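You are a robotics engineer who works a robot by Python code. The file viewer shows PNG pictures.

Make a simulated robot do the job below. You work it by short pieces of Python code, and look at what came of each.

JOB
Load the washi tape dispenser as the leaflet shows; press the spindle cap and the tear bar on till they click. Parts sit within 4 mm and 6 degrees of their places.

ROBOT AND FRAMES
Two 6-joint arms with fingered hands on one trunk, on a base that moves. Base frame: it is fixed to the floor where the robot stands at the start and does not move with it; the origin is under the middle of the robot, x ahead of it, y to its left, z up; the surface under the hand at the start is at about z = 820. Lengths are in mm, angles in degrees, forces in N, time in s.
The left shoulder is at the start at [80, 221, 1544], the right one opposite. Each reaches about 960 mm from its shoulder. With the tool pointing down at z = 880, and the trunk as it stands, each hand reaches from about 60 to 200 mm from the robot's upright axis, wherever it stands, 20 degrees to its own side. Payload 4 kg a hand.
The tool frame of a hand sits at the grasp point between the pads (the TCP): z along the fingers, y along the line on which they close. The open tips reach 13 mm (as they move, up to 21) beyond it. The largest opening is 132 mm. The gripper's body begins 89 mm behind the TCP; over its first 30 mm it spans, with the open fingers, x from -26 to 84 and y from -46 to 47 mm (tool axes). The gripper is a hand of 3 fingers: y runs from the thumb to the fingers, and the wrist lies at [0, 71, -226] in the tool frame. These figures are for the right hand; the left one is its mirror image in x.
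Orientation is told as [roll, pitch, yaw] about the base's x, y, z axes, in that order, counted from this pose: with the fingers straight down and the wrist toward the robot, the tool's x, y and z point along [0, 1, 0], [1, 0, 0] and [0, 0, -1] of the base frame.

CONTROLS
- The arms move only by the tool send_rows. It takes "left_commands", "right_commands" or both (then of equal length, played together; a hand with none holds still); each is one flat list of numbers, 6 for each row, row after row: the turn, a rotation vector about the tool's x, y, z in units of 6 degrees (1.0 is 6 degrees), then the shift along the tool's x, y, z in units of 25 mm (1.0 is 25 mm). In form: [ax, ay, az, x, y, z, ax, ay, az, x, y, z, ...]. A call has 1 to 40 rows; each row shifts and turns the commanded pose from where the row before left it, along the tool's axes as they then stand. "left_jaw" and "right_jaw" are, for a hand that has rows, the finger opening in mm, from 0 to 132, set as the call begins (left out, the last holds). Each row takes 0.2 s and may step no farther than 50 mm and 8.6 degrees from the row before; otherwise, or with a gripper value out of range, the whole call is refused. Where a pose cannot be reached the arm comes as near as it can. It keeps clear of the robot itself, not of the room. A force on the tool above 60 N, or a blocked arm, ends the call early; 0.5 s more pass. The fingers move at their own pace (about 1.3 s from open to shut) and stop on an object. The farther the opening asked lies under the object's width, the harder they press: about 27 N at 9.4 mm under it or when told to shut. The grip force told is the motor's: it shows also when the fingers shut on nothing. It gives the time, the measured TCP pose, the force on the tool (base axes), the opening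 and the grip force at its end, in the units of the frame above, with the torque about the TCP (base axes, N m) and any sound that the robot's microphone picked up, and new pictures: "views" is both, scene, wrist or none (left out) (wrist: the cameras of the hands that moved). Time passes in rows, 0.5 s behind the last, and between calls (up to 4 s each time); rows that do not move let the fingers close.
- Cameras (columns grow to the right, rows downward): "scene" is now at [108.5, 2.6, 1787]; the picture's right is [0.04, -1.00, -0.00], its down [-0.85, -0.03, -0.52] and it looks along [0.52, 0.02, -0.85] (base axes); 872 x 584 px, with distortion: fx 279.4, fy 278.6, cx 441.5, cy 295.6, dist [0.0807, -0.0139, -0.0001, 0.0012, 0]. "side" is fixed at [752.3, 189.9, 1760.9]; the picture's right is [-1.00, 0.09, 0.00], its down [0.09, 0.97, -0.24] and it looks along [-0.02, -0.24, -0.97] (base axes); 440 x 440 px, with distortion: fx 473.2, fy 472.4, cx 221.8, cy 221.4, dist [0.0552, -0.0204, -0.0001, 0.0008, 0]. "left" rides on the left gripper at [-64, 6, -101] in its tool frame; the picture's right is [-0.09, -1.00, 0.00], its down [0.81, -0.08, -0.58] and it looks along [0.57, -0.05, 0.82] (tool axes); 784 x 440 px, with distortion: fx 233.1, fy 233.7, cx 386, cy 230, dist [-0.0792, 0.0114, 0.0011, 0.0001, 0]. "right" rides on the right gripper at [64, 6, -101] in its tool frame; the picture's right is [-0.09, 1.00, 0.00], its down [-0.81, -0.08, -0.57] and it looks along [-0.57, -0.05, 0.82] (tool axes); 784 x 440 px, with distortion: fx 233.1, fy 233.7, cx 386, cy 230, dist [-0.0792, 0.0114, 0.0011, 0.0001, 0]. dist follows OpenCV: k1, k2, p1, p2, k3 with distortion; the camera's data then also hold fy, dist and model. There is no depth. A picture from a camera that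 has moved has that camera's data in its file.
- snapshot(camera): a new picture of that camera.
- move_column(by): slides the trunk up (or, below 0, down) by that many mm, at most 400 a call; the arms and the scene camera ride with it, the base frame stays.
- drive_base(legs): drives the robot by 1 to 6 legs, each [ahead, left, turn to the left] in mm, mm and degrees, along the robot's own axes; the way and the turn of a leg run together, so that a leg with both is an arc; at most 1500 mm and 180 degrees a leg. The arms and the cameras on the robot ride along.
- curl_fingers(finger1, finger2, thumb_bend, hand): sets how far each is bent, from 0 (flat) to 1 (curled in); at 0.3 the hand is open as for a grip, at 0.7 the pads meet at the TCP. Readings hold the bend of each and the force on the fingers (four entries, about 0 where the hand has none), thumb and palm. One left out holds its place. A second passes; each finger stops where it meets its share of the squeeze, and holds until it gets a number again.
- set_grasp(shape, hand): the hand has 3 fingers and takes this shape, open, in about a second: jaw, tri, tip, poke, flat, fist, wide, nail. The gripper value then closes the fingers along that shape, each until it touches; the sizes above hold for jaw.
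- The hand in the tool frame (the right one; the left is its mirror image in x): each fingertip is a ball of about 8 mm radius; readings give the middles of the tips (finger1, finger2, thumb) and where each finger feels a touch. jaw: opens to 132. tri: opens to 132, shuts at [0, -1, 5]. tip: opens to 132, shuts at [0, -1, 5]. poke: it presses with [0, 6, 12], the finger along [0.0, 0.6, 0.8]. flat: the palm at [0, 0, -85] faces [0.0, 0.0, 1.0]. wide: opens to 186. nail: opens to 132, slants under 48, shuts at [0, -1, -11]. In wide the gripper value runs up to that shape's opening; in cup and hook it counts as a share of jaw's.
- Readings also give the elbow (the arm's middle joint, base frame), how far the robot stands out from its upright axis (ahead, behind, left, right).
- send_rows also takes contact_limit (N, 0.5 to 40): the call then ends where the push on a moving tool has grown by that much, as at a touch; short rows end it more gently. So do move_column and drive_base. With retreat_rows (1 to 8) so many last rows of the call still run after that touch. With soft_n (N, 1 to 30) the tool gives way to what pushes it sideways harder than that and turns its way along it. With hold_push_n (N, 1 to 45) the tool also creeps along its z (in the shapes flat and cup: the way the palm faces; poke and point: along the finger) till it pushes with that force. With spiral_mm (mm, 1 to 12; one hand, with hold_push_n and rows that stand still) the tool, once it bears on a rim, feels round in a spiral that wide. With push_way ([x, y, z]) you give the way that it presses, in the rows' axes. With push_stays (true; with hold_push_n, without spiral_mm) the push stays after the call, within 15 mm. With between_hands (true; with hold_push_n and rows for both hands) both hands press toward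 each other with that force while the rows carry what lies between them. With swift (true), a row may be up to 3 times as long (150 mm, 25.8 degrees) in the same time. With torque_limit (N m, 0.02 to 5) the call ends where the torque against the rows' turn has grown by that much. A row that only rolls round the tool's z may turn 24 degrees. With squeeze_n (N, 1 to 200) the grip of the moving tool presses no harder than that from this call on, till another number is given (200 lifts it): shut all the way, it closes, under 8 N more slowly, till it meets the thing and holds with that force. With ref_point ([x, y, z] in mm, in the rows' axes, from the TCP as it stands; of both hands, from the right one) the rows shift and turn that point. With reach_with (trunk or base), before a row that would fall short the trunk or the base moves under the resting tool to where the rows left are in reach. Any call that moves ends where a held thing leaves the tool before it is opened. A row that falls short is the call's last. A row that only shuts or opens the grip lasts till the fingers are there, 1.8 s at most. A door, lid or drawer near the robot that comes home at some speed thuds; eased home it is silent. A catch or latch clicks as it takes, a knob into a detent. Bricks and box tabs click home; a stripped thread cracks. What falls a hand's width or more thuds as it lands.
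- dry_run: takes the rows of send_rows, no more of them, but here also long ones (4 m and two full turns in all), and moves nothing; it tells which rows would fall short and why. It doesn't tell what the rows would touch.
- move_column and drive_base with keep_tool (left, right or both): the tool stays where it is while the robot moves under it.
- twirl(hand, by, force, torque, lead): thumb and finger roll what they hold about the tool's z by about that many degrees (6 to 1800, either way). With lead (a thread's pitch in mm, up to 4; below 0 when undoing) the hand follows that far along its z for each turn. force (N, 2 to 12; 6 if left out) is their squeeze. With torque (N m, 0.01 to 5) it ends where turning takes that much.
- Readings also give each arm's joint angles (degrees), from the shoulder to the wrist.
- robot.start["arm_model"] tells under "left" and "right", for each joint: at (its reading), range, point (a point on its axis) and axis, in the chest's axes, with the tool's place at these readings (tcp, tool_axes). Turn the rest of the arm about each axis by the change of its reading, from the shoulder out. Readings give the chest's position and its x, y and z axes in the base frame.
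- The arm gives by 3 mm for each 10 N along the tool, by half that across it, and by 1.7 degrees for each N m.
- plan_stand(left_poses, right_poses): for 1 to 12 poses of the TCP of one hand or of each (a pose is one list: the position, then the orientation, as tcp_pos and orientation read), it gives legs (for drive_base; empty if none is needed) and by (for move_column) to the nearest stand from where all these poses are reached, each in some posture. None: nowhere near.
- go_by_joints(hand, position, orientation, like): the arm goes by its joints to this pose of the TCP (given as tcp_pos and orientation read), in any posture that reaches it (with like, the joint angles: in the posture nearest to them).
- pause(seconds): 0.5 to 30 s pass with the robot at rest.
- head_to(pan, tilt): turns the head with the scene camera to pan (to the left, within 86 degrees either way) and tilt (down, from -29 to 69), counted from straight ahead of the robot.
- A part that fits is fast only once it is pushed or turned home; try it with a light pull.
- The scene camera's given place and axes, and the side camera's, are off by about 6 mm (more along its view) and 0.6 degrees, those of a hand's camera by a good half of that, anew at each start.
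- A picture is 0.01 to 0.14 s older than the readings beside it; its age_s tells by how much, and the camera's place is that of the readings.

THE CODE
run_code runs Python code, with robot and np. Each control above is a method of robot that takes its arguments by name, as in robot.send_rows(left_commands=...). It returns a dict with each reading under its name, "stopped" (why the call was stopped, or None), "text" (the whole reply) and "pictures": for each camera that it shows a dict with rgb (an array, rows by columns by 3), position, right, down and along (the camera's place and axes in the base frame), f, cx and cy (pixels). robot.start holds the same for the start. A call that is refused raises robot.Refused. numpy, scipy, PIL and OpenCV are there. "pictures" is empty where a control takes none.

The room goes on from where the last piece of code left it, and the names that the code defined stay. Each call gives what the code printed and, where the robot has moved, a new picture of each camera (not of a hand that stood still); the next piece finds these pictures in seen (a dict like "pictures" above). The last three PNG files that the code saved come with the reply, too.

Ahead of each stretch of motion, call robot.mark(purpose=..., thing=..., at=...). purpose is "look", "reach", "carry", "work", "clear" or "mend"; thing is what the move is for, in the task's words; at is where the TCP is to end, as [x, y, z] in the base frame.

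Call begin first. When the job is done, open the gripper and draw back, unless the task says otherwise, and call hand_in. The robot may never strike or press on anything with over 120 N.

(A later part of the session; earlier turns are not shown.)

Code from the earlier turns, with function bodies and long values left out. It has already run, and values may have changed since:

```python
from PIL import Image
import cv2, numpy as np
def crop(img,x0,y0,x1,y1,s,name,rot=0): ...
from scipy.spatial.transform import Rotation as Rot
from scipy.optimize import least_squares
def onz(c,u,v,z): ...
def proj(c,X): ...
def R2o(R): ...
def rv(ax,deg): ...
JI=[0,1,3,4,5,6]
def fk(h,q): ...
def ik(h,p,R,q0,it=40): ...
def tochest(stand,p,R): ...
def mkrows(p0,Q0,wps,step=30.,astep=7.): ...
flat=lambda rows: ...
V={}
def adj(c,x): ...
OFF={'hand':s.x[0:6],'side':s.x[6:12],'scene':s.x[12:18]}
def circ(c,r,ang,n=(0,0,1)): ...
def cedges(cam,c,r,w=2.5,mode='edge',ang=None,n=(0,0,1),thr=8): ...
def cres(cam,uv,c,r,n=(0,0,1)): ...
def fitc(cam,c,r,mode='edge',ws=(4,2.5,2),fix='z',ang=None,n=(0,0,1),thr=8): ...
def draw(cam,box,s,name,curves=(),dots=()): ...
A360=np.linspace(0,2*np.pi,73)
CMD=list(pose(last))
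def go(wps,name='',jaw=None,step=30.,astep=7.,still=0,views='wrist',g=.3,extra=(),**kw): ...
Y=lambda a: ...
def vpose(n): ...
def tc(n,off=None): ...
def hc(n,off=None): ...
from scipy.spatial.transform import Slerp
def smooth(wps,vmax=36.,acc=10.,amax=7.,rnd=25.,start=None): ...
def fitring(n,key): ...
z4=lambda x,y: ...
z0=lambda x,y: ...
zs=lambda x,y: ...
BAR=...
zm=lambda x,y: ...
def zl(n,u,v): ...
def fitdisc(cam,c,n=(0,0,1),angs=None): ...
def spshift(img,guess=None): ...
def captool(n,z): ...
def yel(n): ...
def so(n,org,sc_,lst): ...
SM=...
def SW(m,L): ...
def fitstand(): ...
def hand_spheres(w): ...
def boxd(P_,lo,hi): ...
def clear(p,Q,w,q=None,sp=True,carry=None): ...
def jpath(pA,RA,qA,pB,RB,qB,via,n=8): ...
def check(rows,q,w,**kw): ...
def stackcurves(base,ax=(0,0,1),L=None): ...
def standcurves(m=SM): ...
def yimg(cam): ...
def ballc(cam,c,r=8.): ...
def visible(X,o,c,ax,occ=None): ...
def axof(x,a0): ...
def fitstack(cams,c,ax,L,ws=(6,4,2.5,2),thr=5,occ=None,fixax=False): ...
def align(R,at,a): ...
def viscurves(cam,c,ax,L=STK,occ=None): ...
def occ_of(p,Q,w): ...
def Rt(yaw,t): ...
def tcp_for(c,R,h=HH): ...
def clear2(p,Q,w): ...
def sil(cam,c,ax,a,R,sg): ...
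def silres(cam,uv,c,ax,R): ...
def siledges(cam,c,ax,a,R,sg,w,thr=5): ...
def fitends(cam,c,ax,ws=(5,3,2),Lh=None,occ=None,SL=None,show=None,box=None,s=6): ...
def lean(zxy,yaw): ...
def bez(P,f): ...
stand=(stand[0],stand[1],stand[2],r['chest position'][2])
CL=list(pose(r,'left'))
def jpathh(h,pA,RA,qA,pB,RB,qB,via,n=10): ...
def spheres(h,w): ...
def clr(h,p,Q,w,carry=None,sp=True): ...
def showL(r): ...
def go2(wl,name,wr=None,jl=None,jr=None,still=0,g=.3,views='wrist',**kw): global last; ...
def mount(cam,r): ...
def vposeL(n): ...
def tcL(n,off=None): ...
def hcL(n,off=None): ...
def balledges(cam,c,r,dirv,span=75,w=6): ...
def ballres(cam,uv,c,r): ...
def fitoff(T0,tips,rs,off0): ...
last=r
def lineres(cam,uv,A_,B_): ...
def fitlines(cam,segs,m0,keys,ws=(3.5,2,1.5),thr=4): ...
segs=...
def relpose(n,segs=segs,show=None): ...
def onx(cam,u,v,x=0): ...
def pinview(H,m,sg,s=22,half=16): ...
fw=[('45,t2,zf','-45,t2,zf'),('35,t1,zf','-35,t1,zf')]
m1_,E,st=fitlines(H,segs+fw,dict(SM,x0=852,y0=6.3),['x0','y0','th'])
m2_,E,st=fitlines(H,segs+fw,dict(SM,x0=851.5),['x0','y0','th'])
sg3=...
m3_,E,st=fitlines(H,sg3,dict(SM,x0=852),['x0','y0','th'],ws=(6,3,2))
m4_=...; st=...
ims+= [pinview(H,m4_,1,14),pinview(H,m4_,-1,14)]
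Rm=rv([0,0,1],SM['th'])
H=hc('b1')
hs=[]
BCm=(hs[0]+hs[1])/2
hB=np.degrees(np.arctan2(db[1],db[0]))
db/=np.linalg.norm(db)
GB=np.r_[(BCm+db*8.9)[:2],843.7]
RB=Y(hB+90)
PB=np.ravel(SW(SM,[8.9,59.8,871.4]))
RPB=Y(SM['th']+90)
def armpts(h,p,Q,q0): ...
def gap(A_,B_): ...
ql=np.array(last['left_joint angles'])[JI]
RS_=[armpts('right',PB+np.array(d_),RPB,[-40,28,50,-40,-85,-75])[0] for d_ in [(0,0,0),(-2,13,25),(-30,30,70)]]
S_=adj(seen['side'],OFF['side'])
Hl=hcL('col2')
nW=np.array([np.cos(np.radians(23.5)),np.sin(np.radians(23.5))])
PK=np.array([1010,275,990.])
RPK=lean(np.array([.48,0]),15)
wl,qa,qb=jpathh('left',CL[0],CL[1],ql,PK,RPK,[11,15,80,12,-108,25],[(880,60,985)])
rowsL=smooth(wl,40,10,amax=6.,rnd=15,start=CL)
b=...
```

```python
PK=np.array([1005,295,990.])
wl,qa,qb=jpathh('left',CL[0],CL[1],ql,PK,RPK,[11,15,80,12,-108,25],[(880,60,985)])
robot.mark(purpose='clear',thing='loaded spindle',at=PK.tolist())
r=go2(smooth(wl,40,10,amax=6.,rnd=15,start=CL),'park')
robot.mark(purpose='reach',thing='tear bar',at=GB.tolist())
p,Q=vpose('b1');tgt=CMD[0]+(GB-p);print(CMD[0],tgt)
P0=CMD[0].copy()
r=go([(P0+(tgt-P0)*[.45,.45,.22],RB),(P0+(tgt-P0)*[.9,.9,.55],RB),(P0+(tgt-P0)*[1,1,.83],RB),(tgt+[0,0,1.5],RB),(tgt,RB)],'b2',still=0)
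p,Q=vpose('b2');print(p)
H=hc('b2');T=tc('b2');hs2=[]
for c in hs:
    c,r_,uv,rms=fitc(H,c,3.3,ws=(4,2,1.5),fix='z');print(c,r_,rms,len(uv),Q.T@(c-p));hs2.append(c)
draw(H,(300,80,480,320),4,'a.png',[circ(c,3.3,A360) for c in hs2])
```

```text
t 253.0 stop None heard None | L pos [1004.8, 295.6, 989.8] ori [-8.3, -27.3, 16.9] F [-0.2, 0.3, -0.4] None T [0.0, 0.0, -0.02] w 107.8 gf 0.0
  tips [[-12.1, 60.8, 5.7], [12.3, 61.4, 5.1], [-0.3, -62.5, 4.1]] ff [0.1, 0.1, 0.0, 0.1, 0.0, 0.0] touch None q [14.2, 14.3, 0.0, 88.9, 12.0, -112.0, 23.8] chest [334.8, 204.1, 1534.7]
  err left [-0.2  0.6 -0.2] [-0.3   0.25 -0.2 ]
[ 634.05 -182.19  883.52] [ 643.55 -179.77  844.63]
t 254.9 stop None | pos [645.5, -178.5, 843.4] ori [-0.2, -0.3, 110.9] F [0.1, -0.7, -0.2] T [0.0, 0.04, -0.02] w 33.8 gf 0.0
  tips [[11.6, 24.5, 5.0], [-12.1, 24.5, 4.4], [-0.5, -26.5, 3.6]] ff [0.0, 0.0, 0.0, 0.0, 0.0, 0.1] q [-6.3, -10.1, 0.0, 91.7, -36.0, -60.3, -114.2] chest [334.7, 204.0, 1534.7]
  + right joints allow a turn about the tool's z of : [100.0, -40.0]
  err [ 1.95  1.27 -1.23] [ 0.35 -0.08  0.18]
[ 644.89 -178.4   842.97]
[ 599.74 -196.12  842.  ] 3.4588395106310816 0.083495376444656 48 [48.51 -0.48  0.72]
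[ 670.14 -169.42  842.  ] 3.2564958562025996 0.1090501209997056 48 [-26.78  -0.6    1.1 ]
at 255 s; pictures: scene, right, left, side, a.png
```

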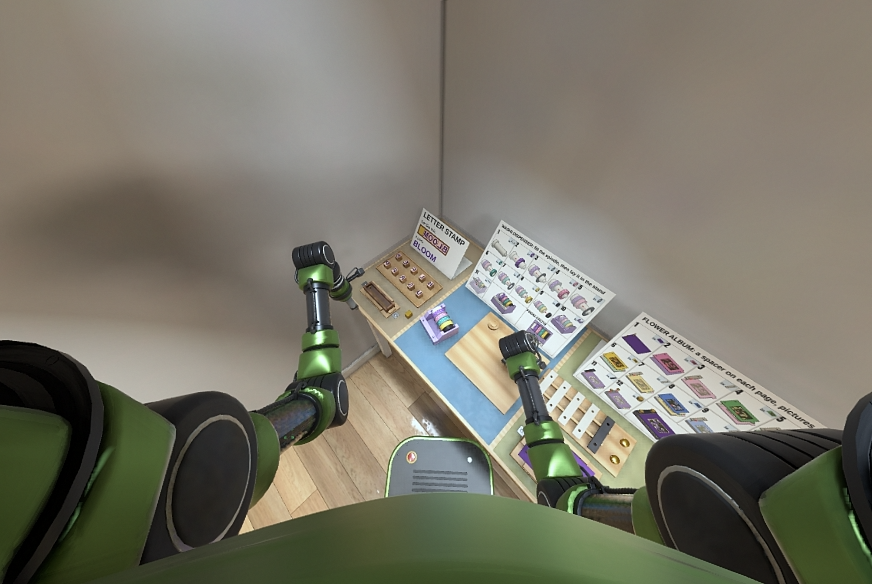

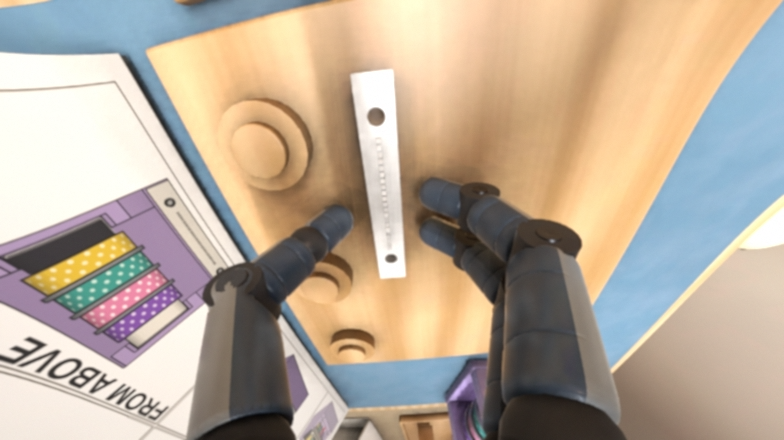

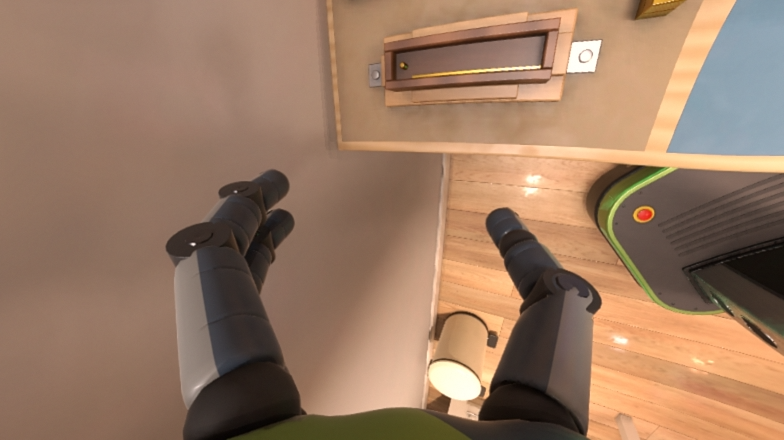

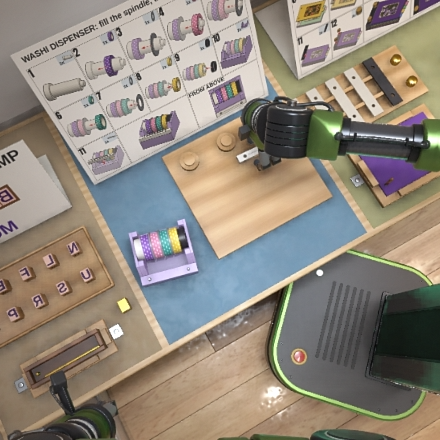

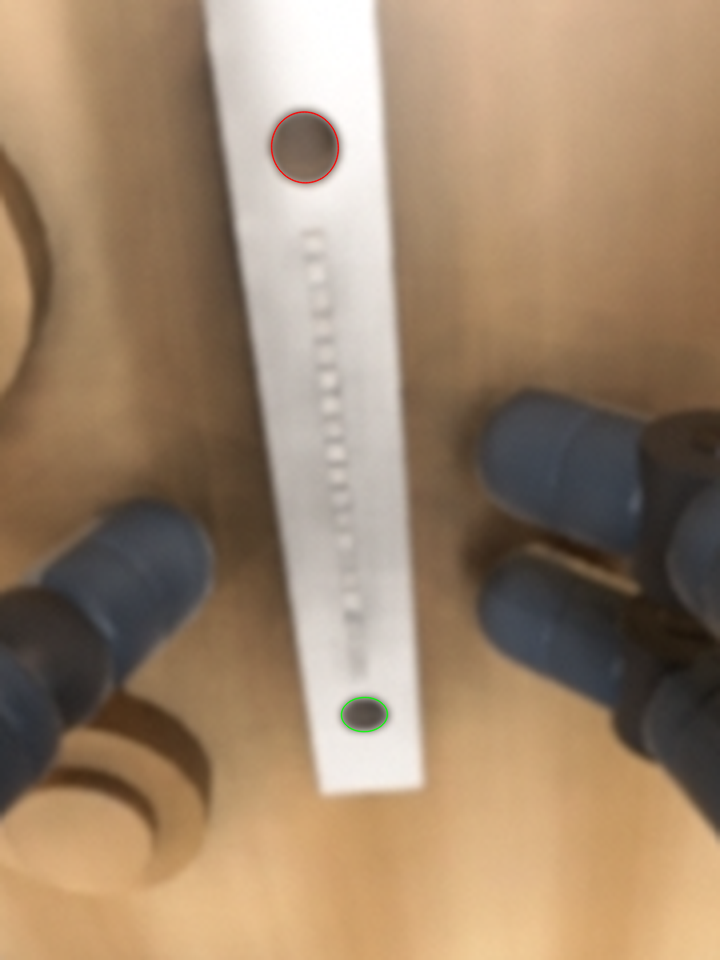

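```python
r=go([],'g15',jaw=0,squeeze_n=25,still=4);print(r.get('right_touch'))
def barfit(n,h0=((48.4,-.5,2.),(-27.6,-.5,2.))):
    T=tc(n);h=[np.array(x) for x in h0]
    for w_ in (4,2,1.5):
        E=[cedges(T,c,3.4,w_,'edge',None,(0,0,-1),6) for c in h]
        def un(x):
            u_=np.array([np.cos(x[3]),np.sin(x[3]),0]);c=np.r_[x[:3]];return [c+38*u_,c-38*u_]
        s=least_squares(lambda x:np.concatenate([cres(T,e,c,x[4+i],(0,0,-1)) for i,(e,c) in enumerate(zip(E,un(x)))]),np.r_[(h[0]+h[1])/2,0,3.4,3.4],loss='cauchy',f_scale=.3);h=un(s.x)
    print('bar centre',s.x[:3],'yaw',round(np.degrees(s.x[3]),2),'r',s.x[4:],'rms',np.sqrt(np.mean(s.fun**2)).round(2));return h
hb=barfit('g15')
BT=(hb[0]+hb[1])/2
PB=np.ravel(SW(SM,[0,59.8,857.7+12]))-RPB@BT;print(PB)
HV=PB+Rm@np.array([0,13,20.]);A=CMD[0]+[0,0,22]
via=[A,(680,-110,915),(760,75,925),HV+[-8,0,8]]
w=[(bez(via,f),Y(hB+90+(SM['th']-hB)*f)) for f in np.linspace(0,1,9)[1:]]
rows=smooth([(A,None)]+w+[(HV,RPB)],30,7,rnd=15)
cb=np.array([np.r_[BT+[a,0,6],9] for a in np.linspace(-48,48,9)])
SC=np.ravel(SW(SM,[0,0,868.6]));hA=SM['th']+180
LA=armpts('left',CL[0],CL[1],np.array(last['left_joint angles'])[JI])[0];b=np.array(last['right_joint angles'])[JI]
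for p_,Q_,_ in rows:
    S,b,ok,m=armpts('right',p_,Q_,b);print(np.round(p_),ok,round(m),clr('right',p_,Q_,14,cb),round(gap(S,LA)))
```

```text
t 256.9 stop None | pos [643.3, -179.6, 843.8] ori [-0.2, -0.3, 110.9] F [-0.1, -0.1, -0.1] T [-0.01, 0.0, 0.01] w 12.5 gf 25.1
  tips [[12.3, 15.2, 5.2], [-11.5, 14.8, 5.1], [0.2, -10.8, 3.2]] ff [12.0, 12.7, 0.1, 0.1, 24.7, 0.0] q [-6.2, -10.1, 0.0, 91.6, -36.0, -60.2, -114.2] chest [334.8, 204.0, 1534.7]
  + left_mean force : [-0.06, 0.21, 0.0]
  + right_mean force : [0.12, -0.19, 0.02]
  + right_touch : [[11.7, 10.0, 4.2], [-10.5, 10.0, 5.8], [-0.1, -5.8, 3.1]]
  + right joints allow a turn about the tool's z of : [100.0, -40.0]
  err [-0.84 -0.21 -0.46] [ 0.25 -0.06  0.12]
[[11.7, 10.0, 4.2], [-10.5, 10.0, 5.8], [-0.1, -5.8, 3.1]]
bar centre [11.09  0.35 -0.67] yaw -1.08 r [3.31 3.18] rms 0.25
[852.71  66.76 869.03]
[ 644. -179.  851.] True 54 {'leaf': 71, 'z': 837, 'stand': 171, 'sp': 185, 'xmax': 705} 322
[ 645. -177.  863.] True 52 {'leaf': 78, 'z': 849, 'stand': 168, 'sp': 181, 'xmax': 706} 322
[ 652. -164.  875.] True 48 {'leaf': 92, 'z': 860, 'stand': 154, 'sp': 167, 'xmax': 713} 322
[ 663. -141.  885.] True 44 {'leaf': 112, 'z': 871, 'stand': 130, 'sp': 143, 'xmax': 725} 313
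[ 676. -115.  894.] True 39 {'leaf': 132, 'z': 879, 'stand': 105, 'sp': 118, 'xmax': 739} 289
[690. -89. 900.] True 35 {'leaf': 151, 'z': 886, 'stand': 81, 'sp': 93, 'xmax': 752} 260
[704. -63. 905.] True 31 {'leaf': 169, 'z': 891, 'stand': 60, 'sp': 69, 'xmax': 767} 232
[719. -38. 909.] True 28 {'leaf': 187, 'z': 894, 'stand': 43, 'sp': 47, 'xmax': 782} 205
[735. -13. 911.] True 25 {'leaf': 202, 'z': 897, 'stand': 28, 'sp': 28, 'xmax': 798} 177
[752.  12. 912.] True 23 {'leaf': 217, 'z': 898, 'stand': 18, 'sp': 19, 'xmax': 816} 151
[771.  34. 911.] True 22 {'leaf': 228, 'z': 897, 'stand': 17, 'sp': 24, 'xmax': 835} 127
[792.  55. 909.] True 22 {'leaf': 236, 'z': 895, 'stand': 16, 'sp': 26, 'xmax': 857} 105
[815.  70. 905.] True 24 {'leaf': 238, 'z': 890, 'stand': 18, 'sp': 26, 'xmax': 880} 89
[834.  77. 899.] True 26 {'leaf': 235, 'z': 885, 'stand': 19, 'sp': 26, 'xmax': 899} 83
[846.  79. 894.] True 28 {'leaf': 230, 'z': 879, 'stand': 14, 'sp': 24, 'xmax': 911} 73
[851.  80. 889.] True 29 {'leaf': 226, 'z': 875, 'stand': 9, 'sp': 21, 'xmax': 916} 70
at 257 s; pictures: scene, right, side
```

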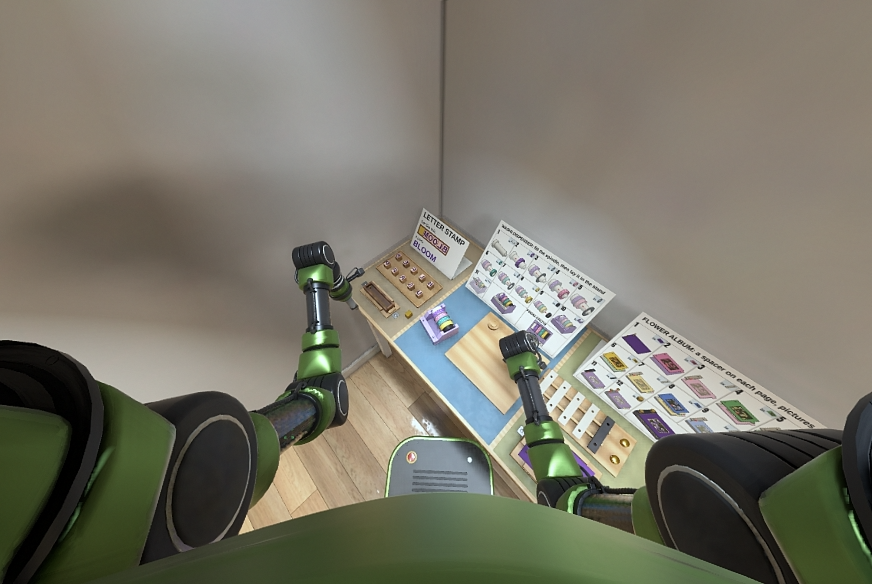

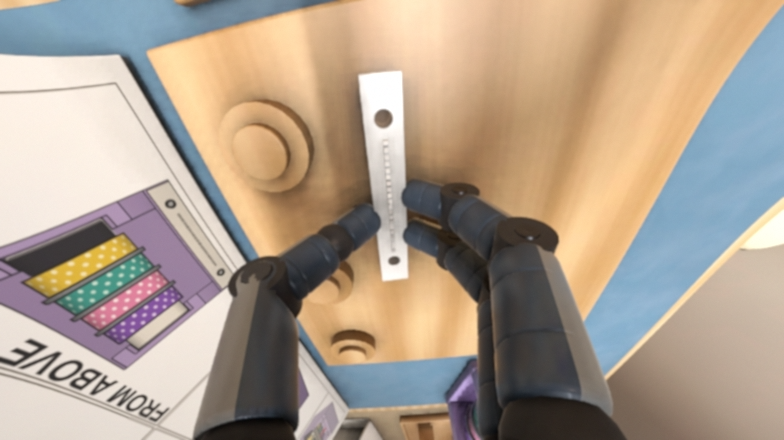

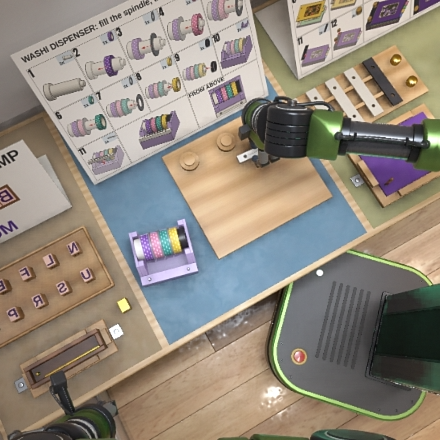

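```python
hb=barfit('g15',((48.4,2.3,1.7),(-27.6,2.0,1.7)))
T=tc('g15')
def barcurves(h):
    c=(h[0]+h[1])/2;u_=(h[0]-h[1])/76;v_=np.cross([0,0,1.],u_)
    return [np.array([c+54*a*u_+8*b*v_ for a,b in [(1,1),(1,-1),(-1,-1),(-1,1),(1,1)]])]+[circ(x,3.4,A360) for x in h]
draw(T,(320,60,460,290),5,'a.png',barcurves(hb))
hb0=barfit('b2')
```

```text
bar centre [9.49 1.64 1.07] yaw 0.96 r [3.58 3.23] rms 0.13
bar centre [10.3  -0.61  2.13] yaw 0.07 r [3.5  3.28] rms 0.1
at 257 s; pictures: a.png
```

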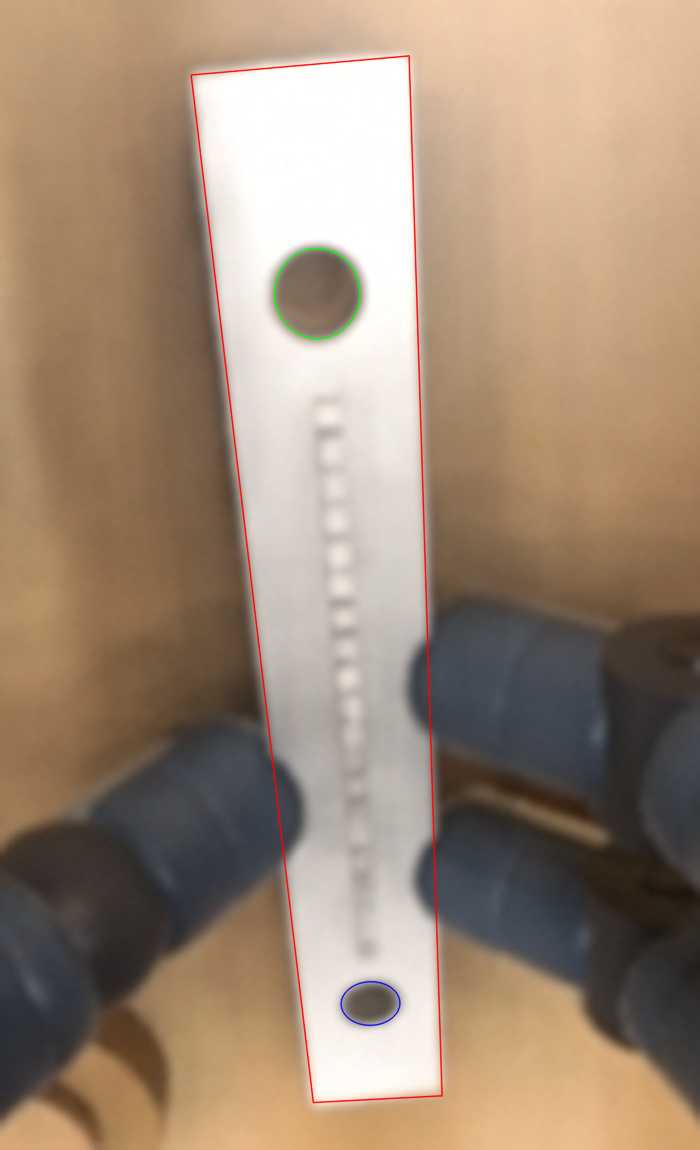

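```python
BT=(hb[0]+hb[1])/2;ub=(hb[0]-hb[1])/76
RPB=Y(SM['th']+90)@Rot.from_euler('z',-np.arctan2(ub[1],ub[0])).as_matrix()
PB=np.ravel(SW(SM,[0,59.8,857.7+12]))-RPB@BT;print(PB,R2o(RPB))
HV=PB+Rm@np.array([0,13,19.]);A=CMD[0]+[0,0,22]
via=[A,(680,-110,917),(760,75,928),HV+[-8,0,8]]
w=[(bez(via,f),Slerp([0,1],Rot.from_matrix([CMD[1],RPB]))(f).as_matrix()) for f in np.linspace(0,1,9)[1:]]
robot.mark(purpose='carry',thing='tear bar',at=PB.tolist())
r=go(smooth([(A,None)]+w+[(HV,RPB)],28,6,rnd=15),'a12',astep=8.5);print(r.get('right_touch'))
hb=barfit('a12',hb)
H=hc('a12');p,Q=vpose('a12')
pins=[circ(np.ravel(SW(SM,[sg*38,59.8,z_])),rr,A360) for sg in (-1,1) for z_,rr in ((857.7,2.9),(866.4,1.6))]
draw(H,(250,50,470,300),4.6,'a.png',pins+standcurves()[:3]+[p+X@Q.T for X in barcurves(hb)])
crop(V['a12']['rgb'],250,50,470,300,4.6,'b.png')
```

```text
[851.35  65.39 870.77] [  0.     0.   100.66]
t 261.1 stop None | pos [847.9, 80.1, 889.1] ori [0.1, -0.1, 100.6] F [0.2, 1.0, -0.2] T [-0.03, 0.01, 0.0] w 12.2 gf 25.3
  tips [[12.0, 14.9, 4.7], [-11.5, 14.8, 5.1], [0.9, -12.1, 2.1]] ff [11.5, 11.8, 0.0, 0.0, 23.3, 0.0] q [-41.4, 28.8, 0.0, 49.4, -39.6, -86.4, -75.6] chest [335.8, 203.9, 1534.2]
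  + right_touch : [[12.2, 10.0, 4.0], [-11.1, 9.4, 4.9], [0.9, -5.3, 4.5]]
  + right joints allow a turn about the tool's z of : [40.0, -80.0]
  err [-1.26  1.9  -0.67] [ 0.08  0.12 -0.06]
[[12.2, 10.0, 4.0], [-11.1, 9.4, 4.9], [0.9, -5.3, 4.5]]
bar centre [9.27 0.85 1.64] yaw 0.82 r [3.6  3.24] rms 0.17
at 261 s; pictures: scene, right, side, a.png, b.png
```

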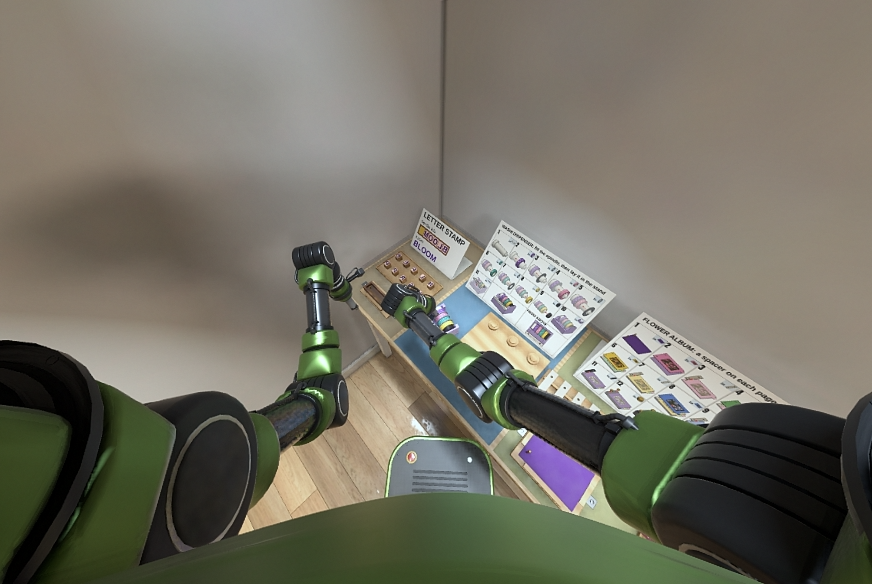

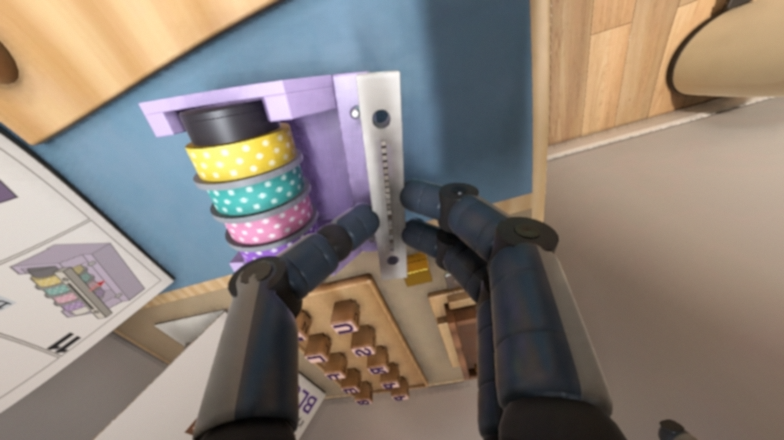

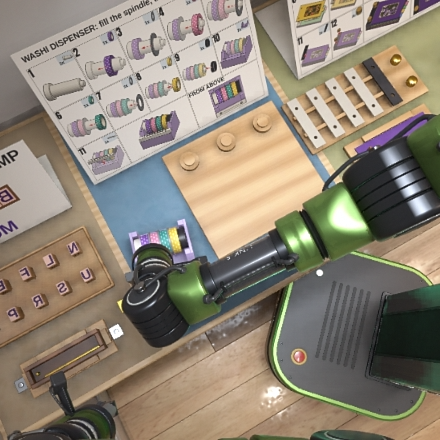

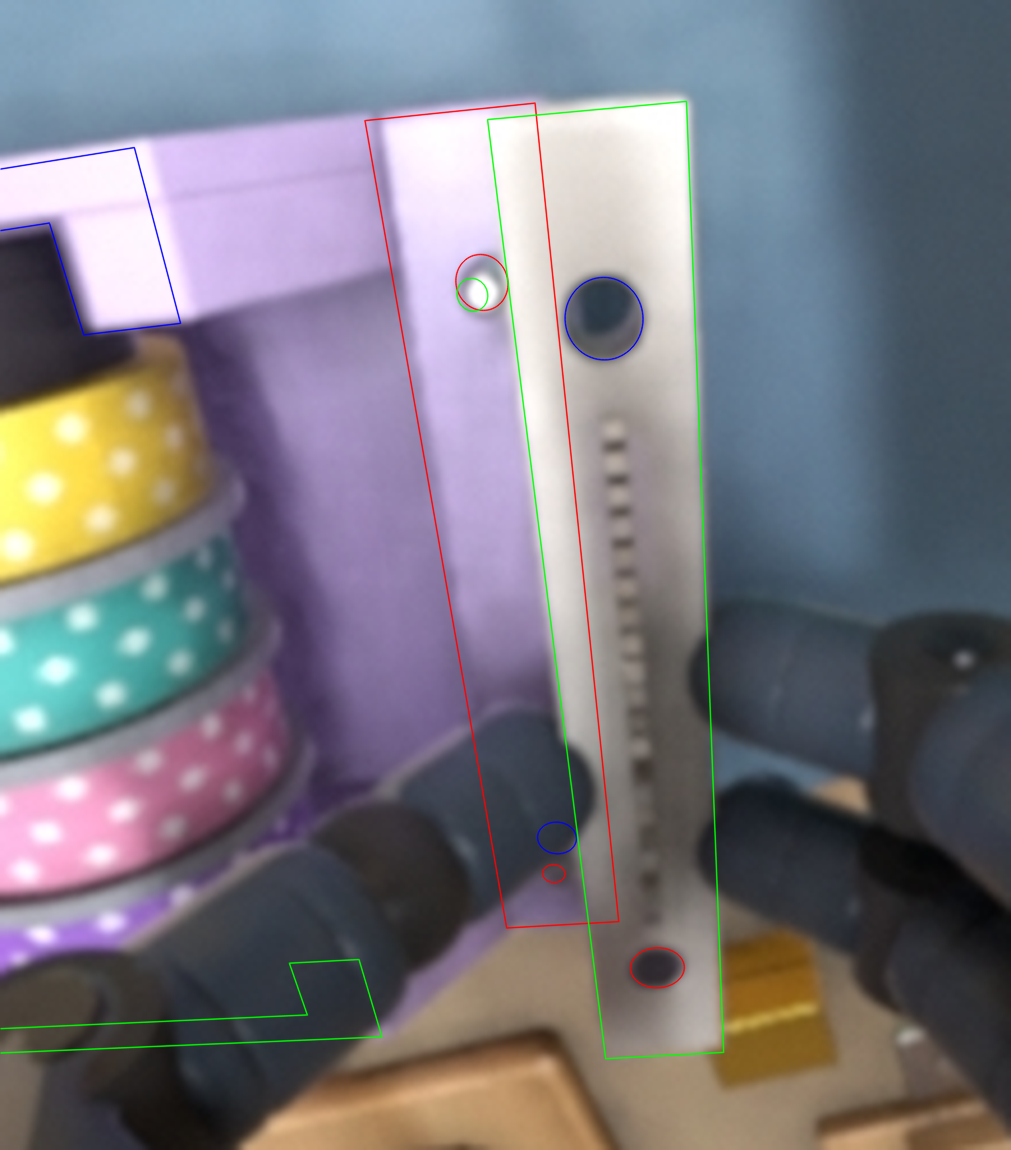

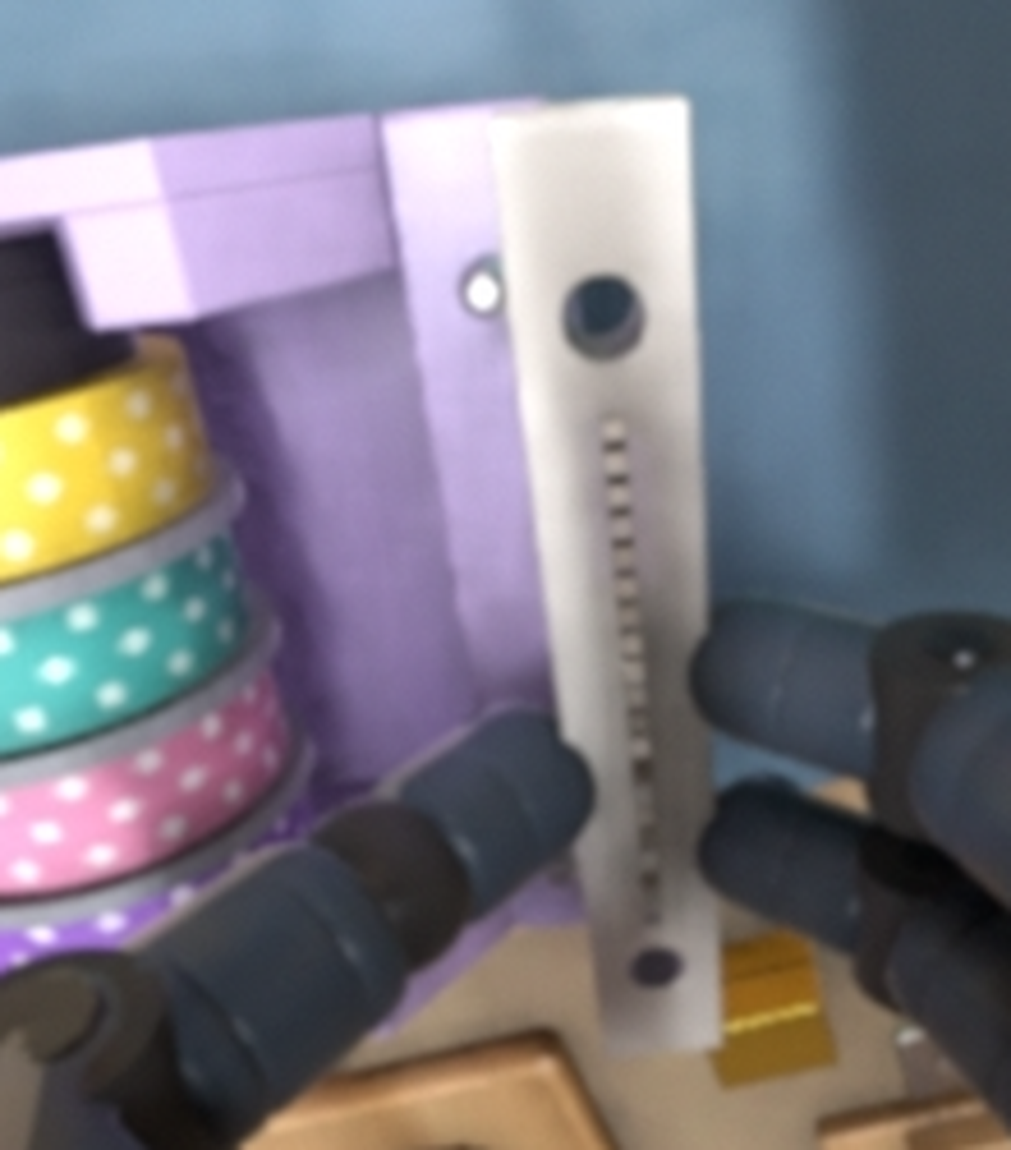

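```python
H=hc('a12');p,Q=vpose('a12')
cv=lambda x,y:(250+(x+.5)/4.6-.5,50+(y+.5)/4.6-.5)
pn=onz(H,*cv(483,291),866.2)
c,r_,uv,rms=fitc(H,pn,1.9,ws=(1.5,1.2),fix='z');print('near pin',pn,c,r_,rms,len(uv));pn=c
pf=onz(H,*cv(563,876),866.2);print('far pin',pf)
sg5=[('-Lo,0,zt','-Lo,tf,zt'),('-Lo,tb,zt','-Lo,0,zt'),('-Li,-tc,zt','-Li,tc,zt'),('-Lw,tf,zt','-Lo,tf,zt'),('-Lw,tc,zt','-Lw,tf,zt'),('-Lw,tb,zt','-Lo,tb,zt'),('-Lo,t1,zf','-Lo,62,zf'),('-36,t1,zf','15,t1,zf')]
m5,E,st=fitlines(H,sg5,dict(SM,y0=SM['y0']+1.5),['x0','y0','th'],ws=(3,2,1.5));print({k:round(m5[k],2) for k in ['x0','y0','th']},st)
L=lambda X:Rm.T@(np.array(X)-[SM['x0'],SM['y0'],0])
hw=[p+Q@h for h in hb]
print('pins',L(pn),L(pf));print('holes',L(hw[0]),L(hw[1]))
print('pins in fitted stand',[rv([0,0,1],m5['th']).T@(x-[m5['x0'],m5['y0'],0]) for x in (pn,pf)])
T=tc('a12');cbot,r_,uv2,rms=fitc(T,hb[0]+[0,0,12],3.1,ws=(1.5,1.2),fix='z',ang=np.arange(100,260,8.),n=(0,0,-1),thr=4);print('hole bottom',cbot,r_,len(uv2),hb[0])
a=draw(H,(340,100,400,135),14,None,[circ(pn,1.9,A360),circ(pn-[0,0,8.5],2.9,A360),circ(p+Q@(hb[0]+[0,0,12]),3.2,A360,Q[:,2])],[uv])
b=draw(H,(345,225,405,270),14,None,[circ(pf,1.9,A360)])
Image.fromarray(np.vstack([a,b])).save('a.png')
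```

```text
near pin [803.87  59.97 866.2 ] [803.99  59.95 866.2 ] 1.5669561269278203 0.1357961149266872 48
far pin [879.71  73.06 866.2 ]
{'x0': np.float64(851.05), 'y0': np.float64(7.63), 'th': np.float64(9.58)} (np.int64(63), 64, np.float64(0.26))
pins [-38.09  60.94 866.2 ] [ 38.76  61.1  866.2 ]
holes [-37.87  73.95 887.27] [ 38.13  74.13 887.19]
pins in fitted stand [array([-37.7 ,  59.42, 866.2 ]), array([ 39.15,  59.75, 866.2 ])]
hole bottom [45.16  0.98 13.64] 4.122578548851935 20 [47.27  1.39  1.64]
at 261 s; pictures: a.png
```

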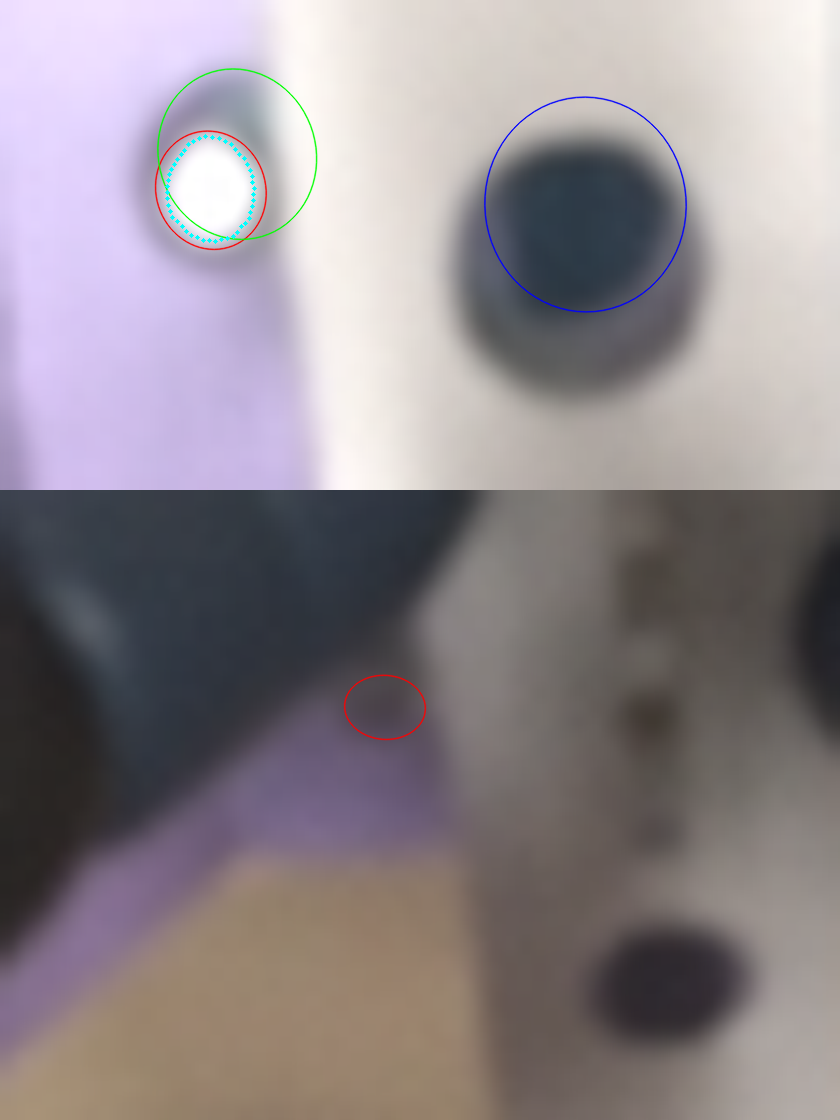

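```python
robot.mark(purpose='carry',thing='tear bar',at=PB.tolist())
P0=CMD[0].copy();D=Rm@np.array([-.1,-12.7,-5.6])
r=go([(P0+D*[.4,.4,.2],None),(P0+D*[.85,.85,.65],None),(P0+D,None)],'a13',g=0.)
hb=barfit('a13',hb);H=hc('a13');p,Q=vpose('a13');hw=[p+Q@h for h in hb]
sg6=[('-Lo,0,zt','-Lo,tf,zt'),('-Lo,tb,zt','-Lo,0,zt'),('-Li,-tc,zt','-Li,tc,zt'),('-Lw,tf,zt','-Lo,tf,zt'),('-Lw,tc,zt','-Lw,tf,zt'),('-Lw,tb,zt','-Lo,tb,zt')]
ma,E,st=fitlines(hc('a12'),sg6,m5,['x0','y0'],ws=(2,1.5))
mb,E,st=fitlines(H,sg6,m5,['x0','y0'],ws=(4,2,1.5));print(st)
dl=np.array([mb['x0']-ma['x0'],mb['y0']-ma['y0'],0]);print('stand shift',dl)
print('pins',L(pn+dl),L(pf+dl));print('holes',L(hw[0]),L(hw[1]))
a=draw(H,(350,95,410,140),14,None,[circ(pn+dl,1.6,A360),circ(hw[0],3.4,A360),circ(hw[0]-[0,0,12],3.2,A360)])
b=draw(H,(350,95,410,140),14,None)
Image.fromarray(np.vstack([a,b])).save('a.png')
```

```text
t 262.8 stop None | pos [851.1, 66.3, 882.6] ori [0.1, -0.1, 100.6] F [-0.6, -0.2, -0.5] T [-0.01, 0.0, 0.0] w 12.2 gf 24.8
  tips [[12.0, 14.9, 4.7], [-11.5, 14.8, 5.1], [0.9, -12.1, 2.1]] ff [11.4, 11.8, 0.0, 0.0, 23.2, 0.0] q [-40.0, 28.5, 0.0, 48.9, -39.9, -85.0, -76.2] chest [335.9, 203.9, 1534.2]
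  + right_touch : [[12.3, 10.0, 5.0], [-12.1, 9.2, 4.7], [0.1, -5.9, 4.3]]
  + right joints allow a turn about the tool's z of : [40.0, -80.0]
  err [ 0.28  0.06 -1.37] [ 0.06  0.08 -0.04]
bar centre [9.31 0.9  1.68] yaw 0.77 r [3.64 3.22] rms 0.23
(np.int64(48), 48, np.float64(0.21))
stand shift [ 0.05 -0.25  0.  ]
pins [-38.09  60.69 866.2 ] [ 38.77  60.85 866.2 ]
holes [-38.78  60.33 881.02] [ 37.22  60.58 880.91]
at 263 s; pictures: scene, right, side, a.png
```

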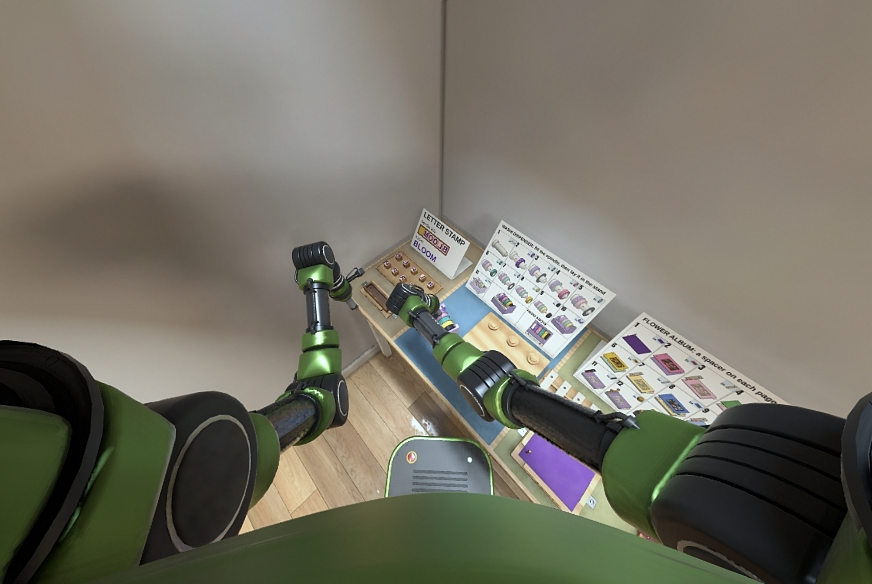

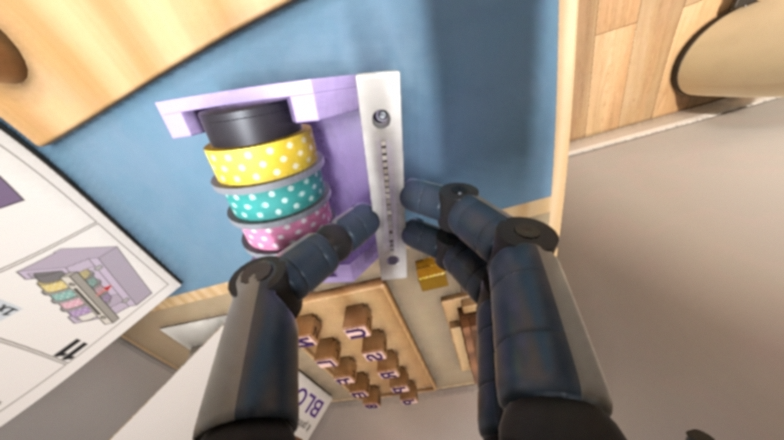

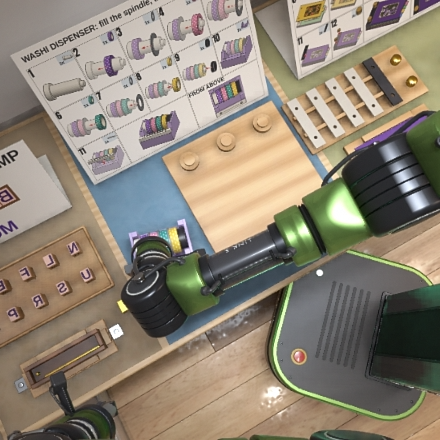

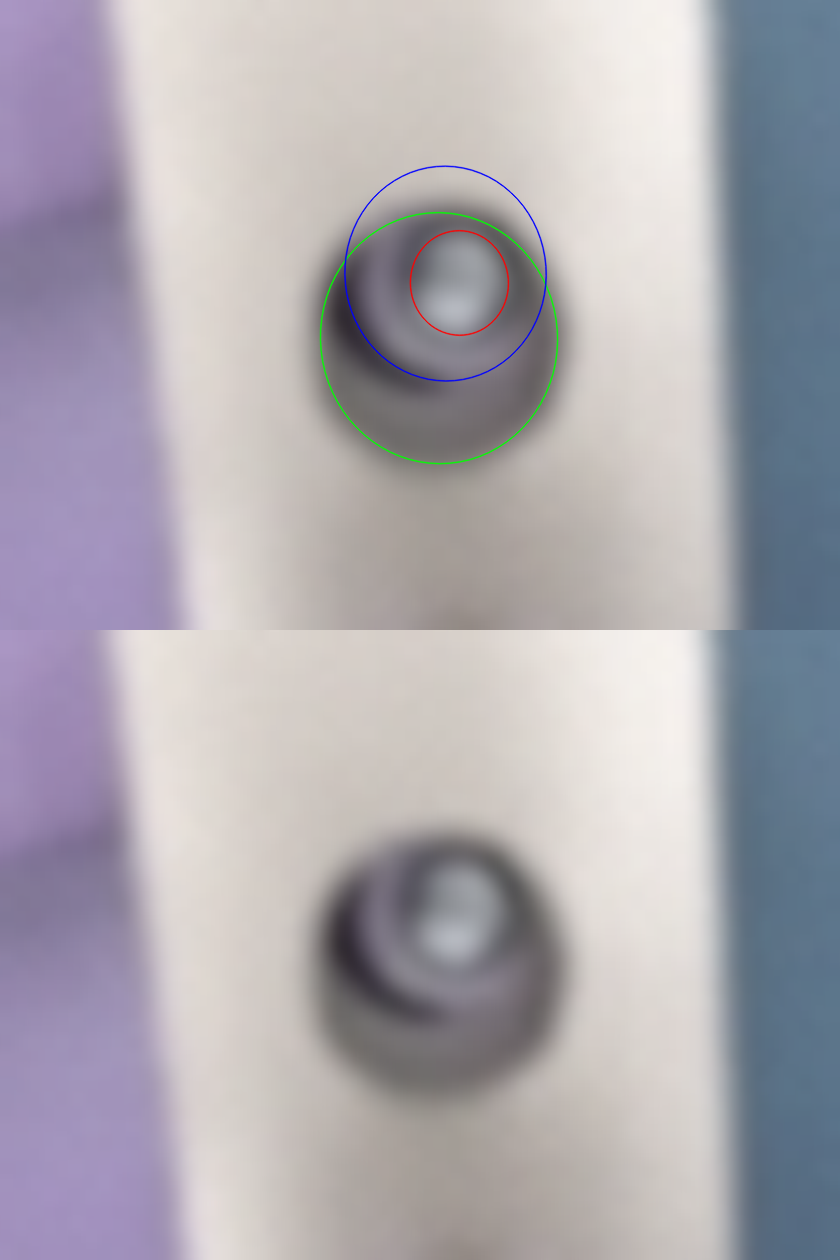

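```python
P0=CMD[0]+Rm@np.array([.7,.6,0]);z0=vpose('a13')[0][2]
robot.mark(purpose='carry',thing='tear bar',at=(P0-[0,0,12]).tolist())
r=go([(P0-[0,0,1.5],None),(P0-[0,0,9],None,3.),(P0-[0,0,14],None,1.7)],'d11',contact_limit=4);print(r.get('right_touch'),r.get('heard'))
hb=barfit('d11',hb);H=hc('d11');p,Q=vpose('d11');hw=[p+Q@h for h in hb];print(z0-p[2],L(hw[0]),L(hw[1]))
crop(V['d11']['rgb'],250,50,470,300,4.6,'a.png')
```

```text
t 264.6 stop None | pos [851.7, 66.4, 870.4] ori [0.0, -0.1, 100.6] F [-0.8, 0.1, 2.0] T [0.03, -0.04, -0.01] w 12.2 gf 25.1
  tips [[11.6, 15.3, 3.7], [-12.2, 13.2, 5.3], [0.6, -11.8, 3.8]] ff [11.4, 12.6, 0.1, 0.0, 23.7, 0.0] q [-40.0, 30.1, 0.0, 43.9, -40.1, -82.3, -74.0] chest [335.5, 204.0, 1534.3]
  + right_touch : [[11.8, 8.9, 4.0], [-11.6, 8.9, 4.9], [0.0, -7.8, 4.1]]
  + right joints allow a turn about the tool's z of : [30.0, -80.0]
  + heard : snap
  err [ 0.29 -0.54  0.43] [ 0.07 -0.02 -0.04]
[[11.8, 8.9, 4.0], [-11.6, 8.9, 4.9], [0.0, -7.8, 4.1]] snap
bar centre [9.66 0.39 0.73] yaw 0.81 r [3.57 3.31] rms 0.14
12.260451662806872 [-38.31  59.93 869.68] [ 37.69  60.07 869.62]
at 265 s; pictures: scene, right, side, a.png
```

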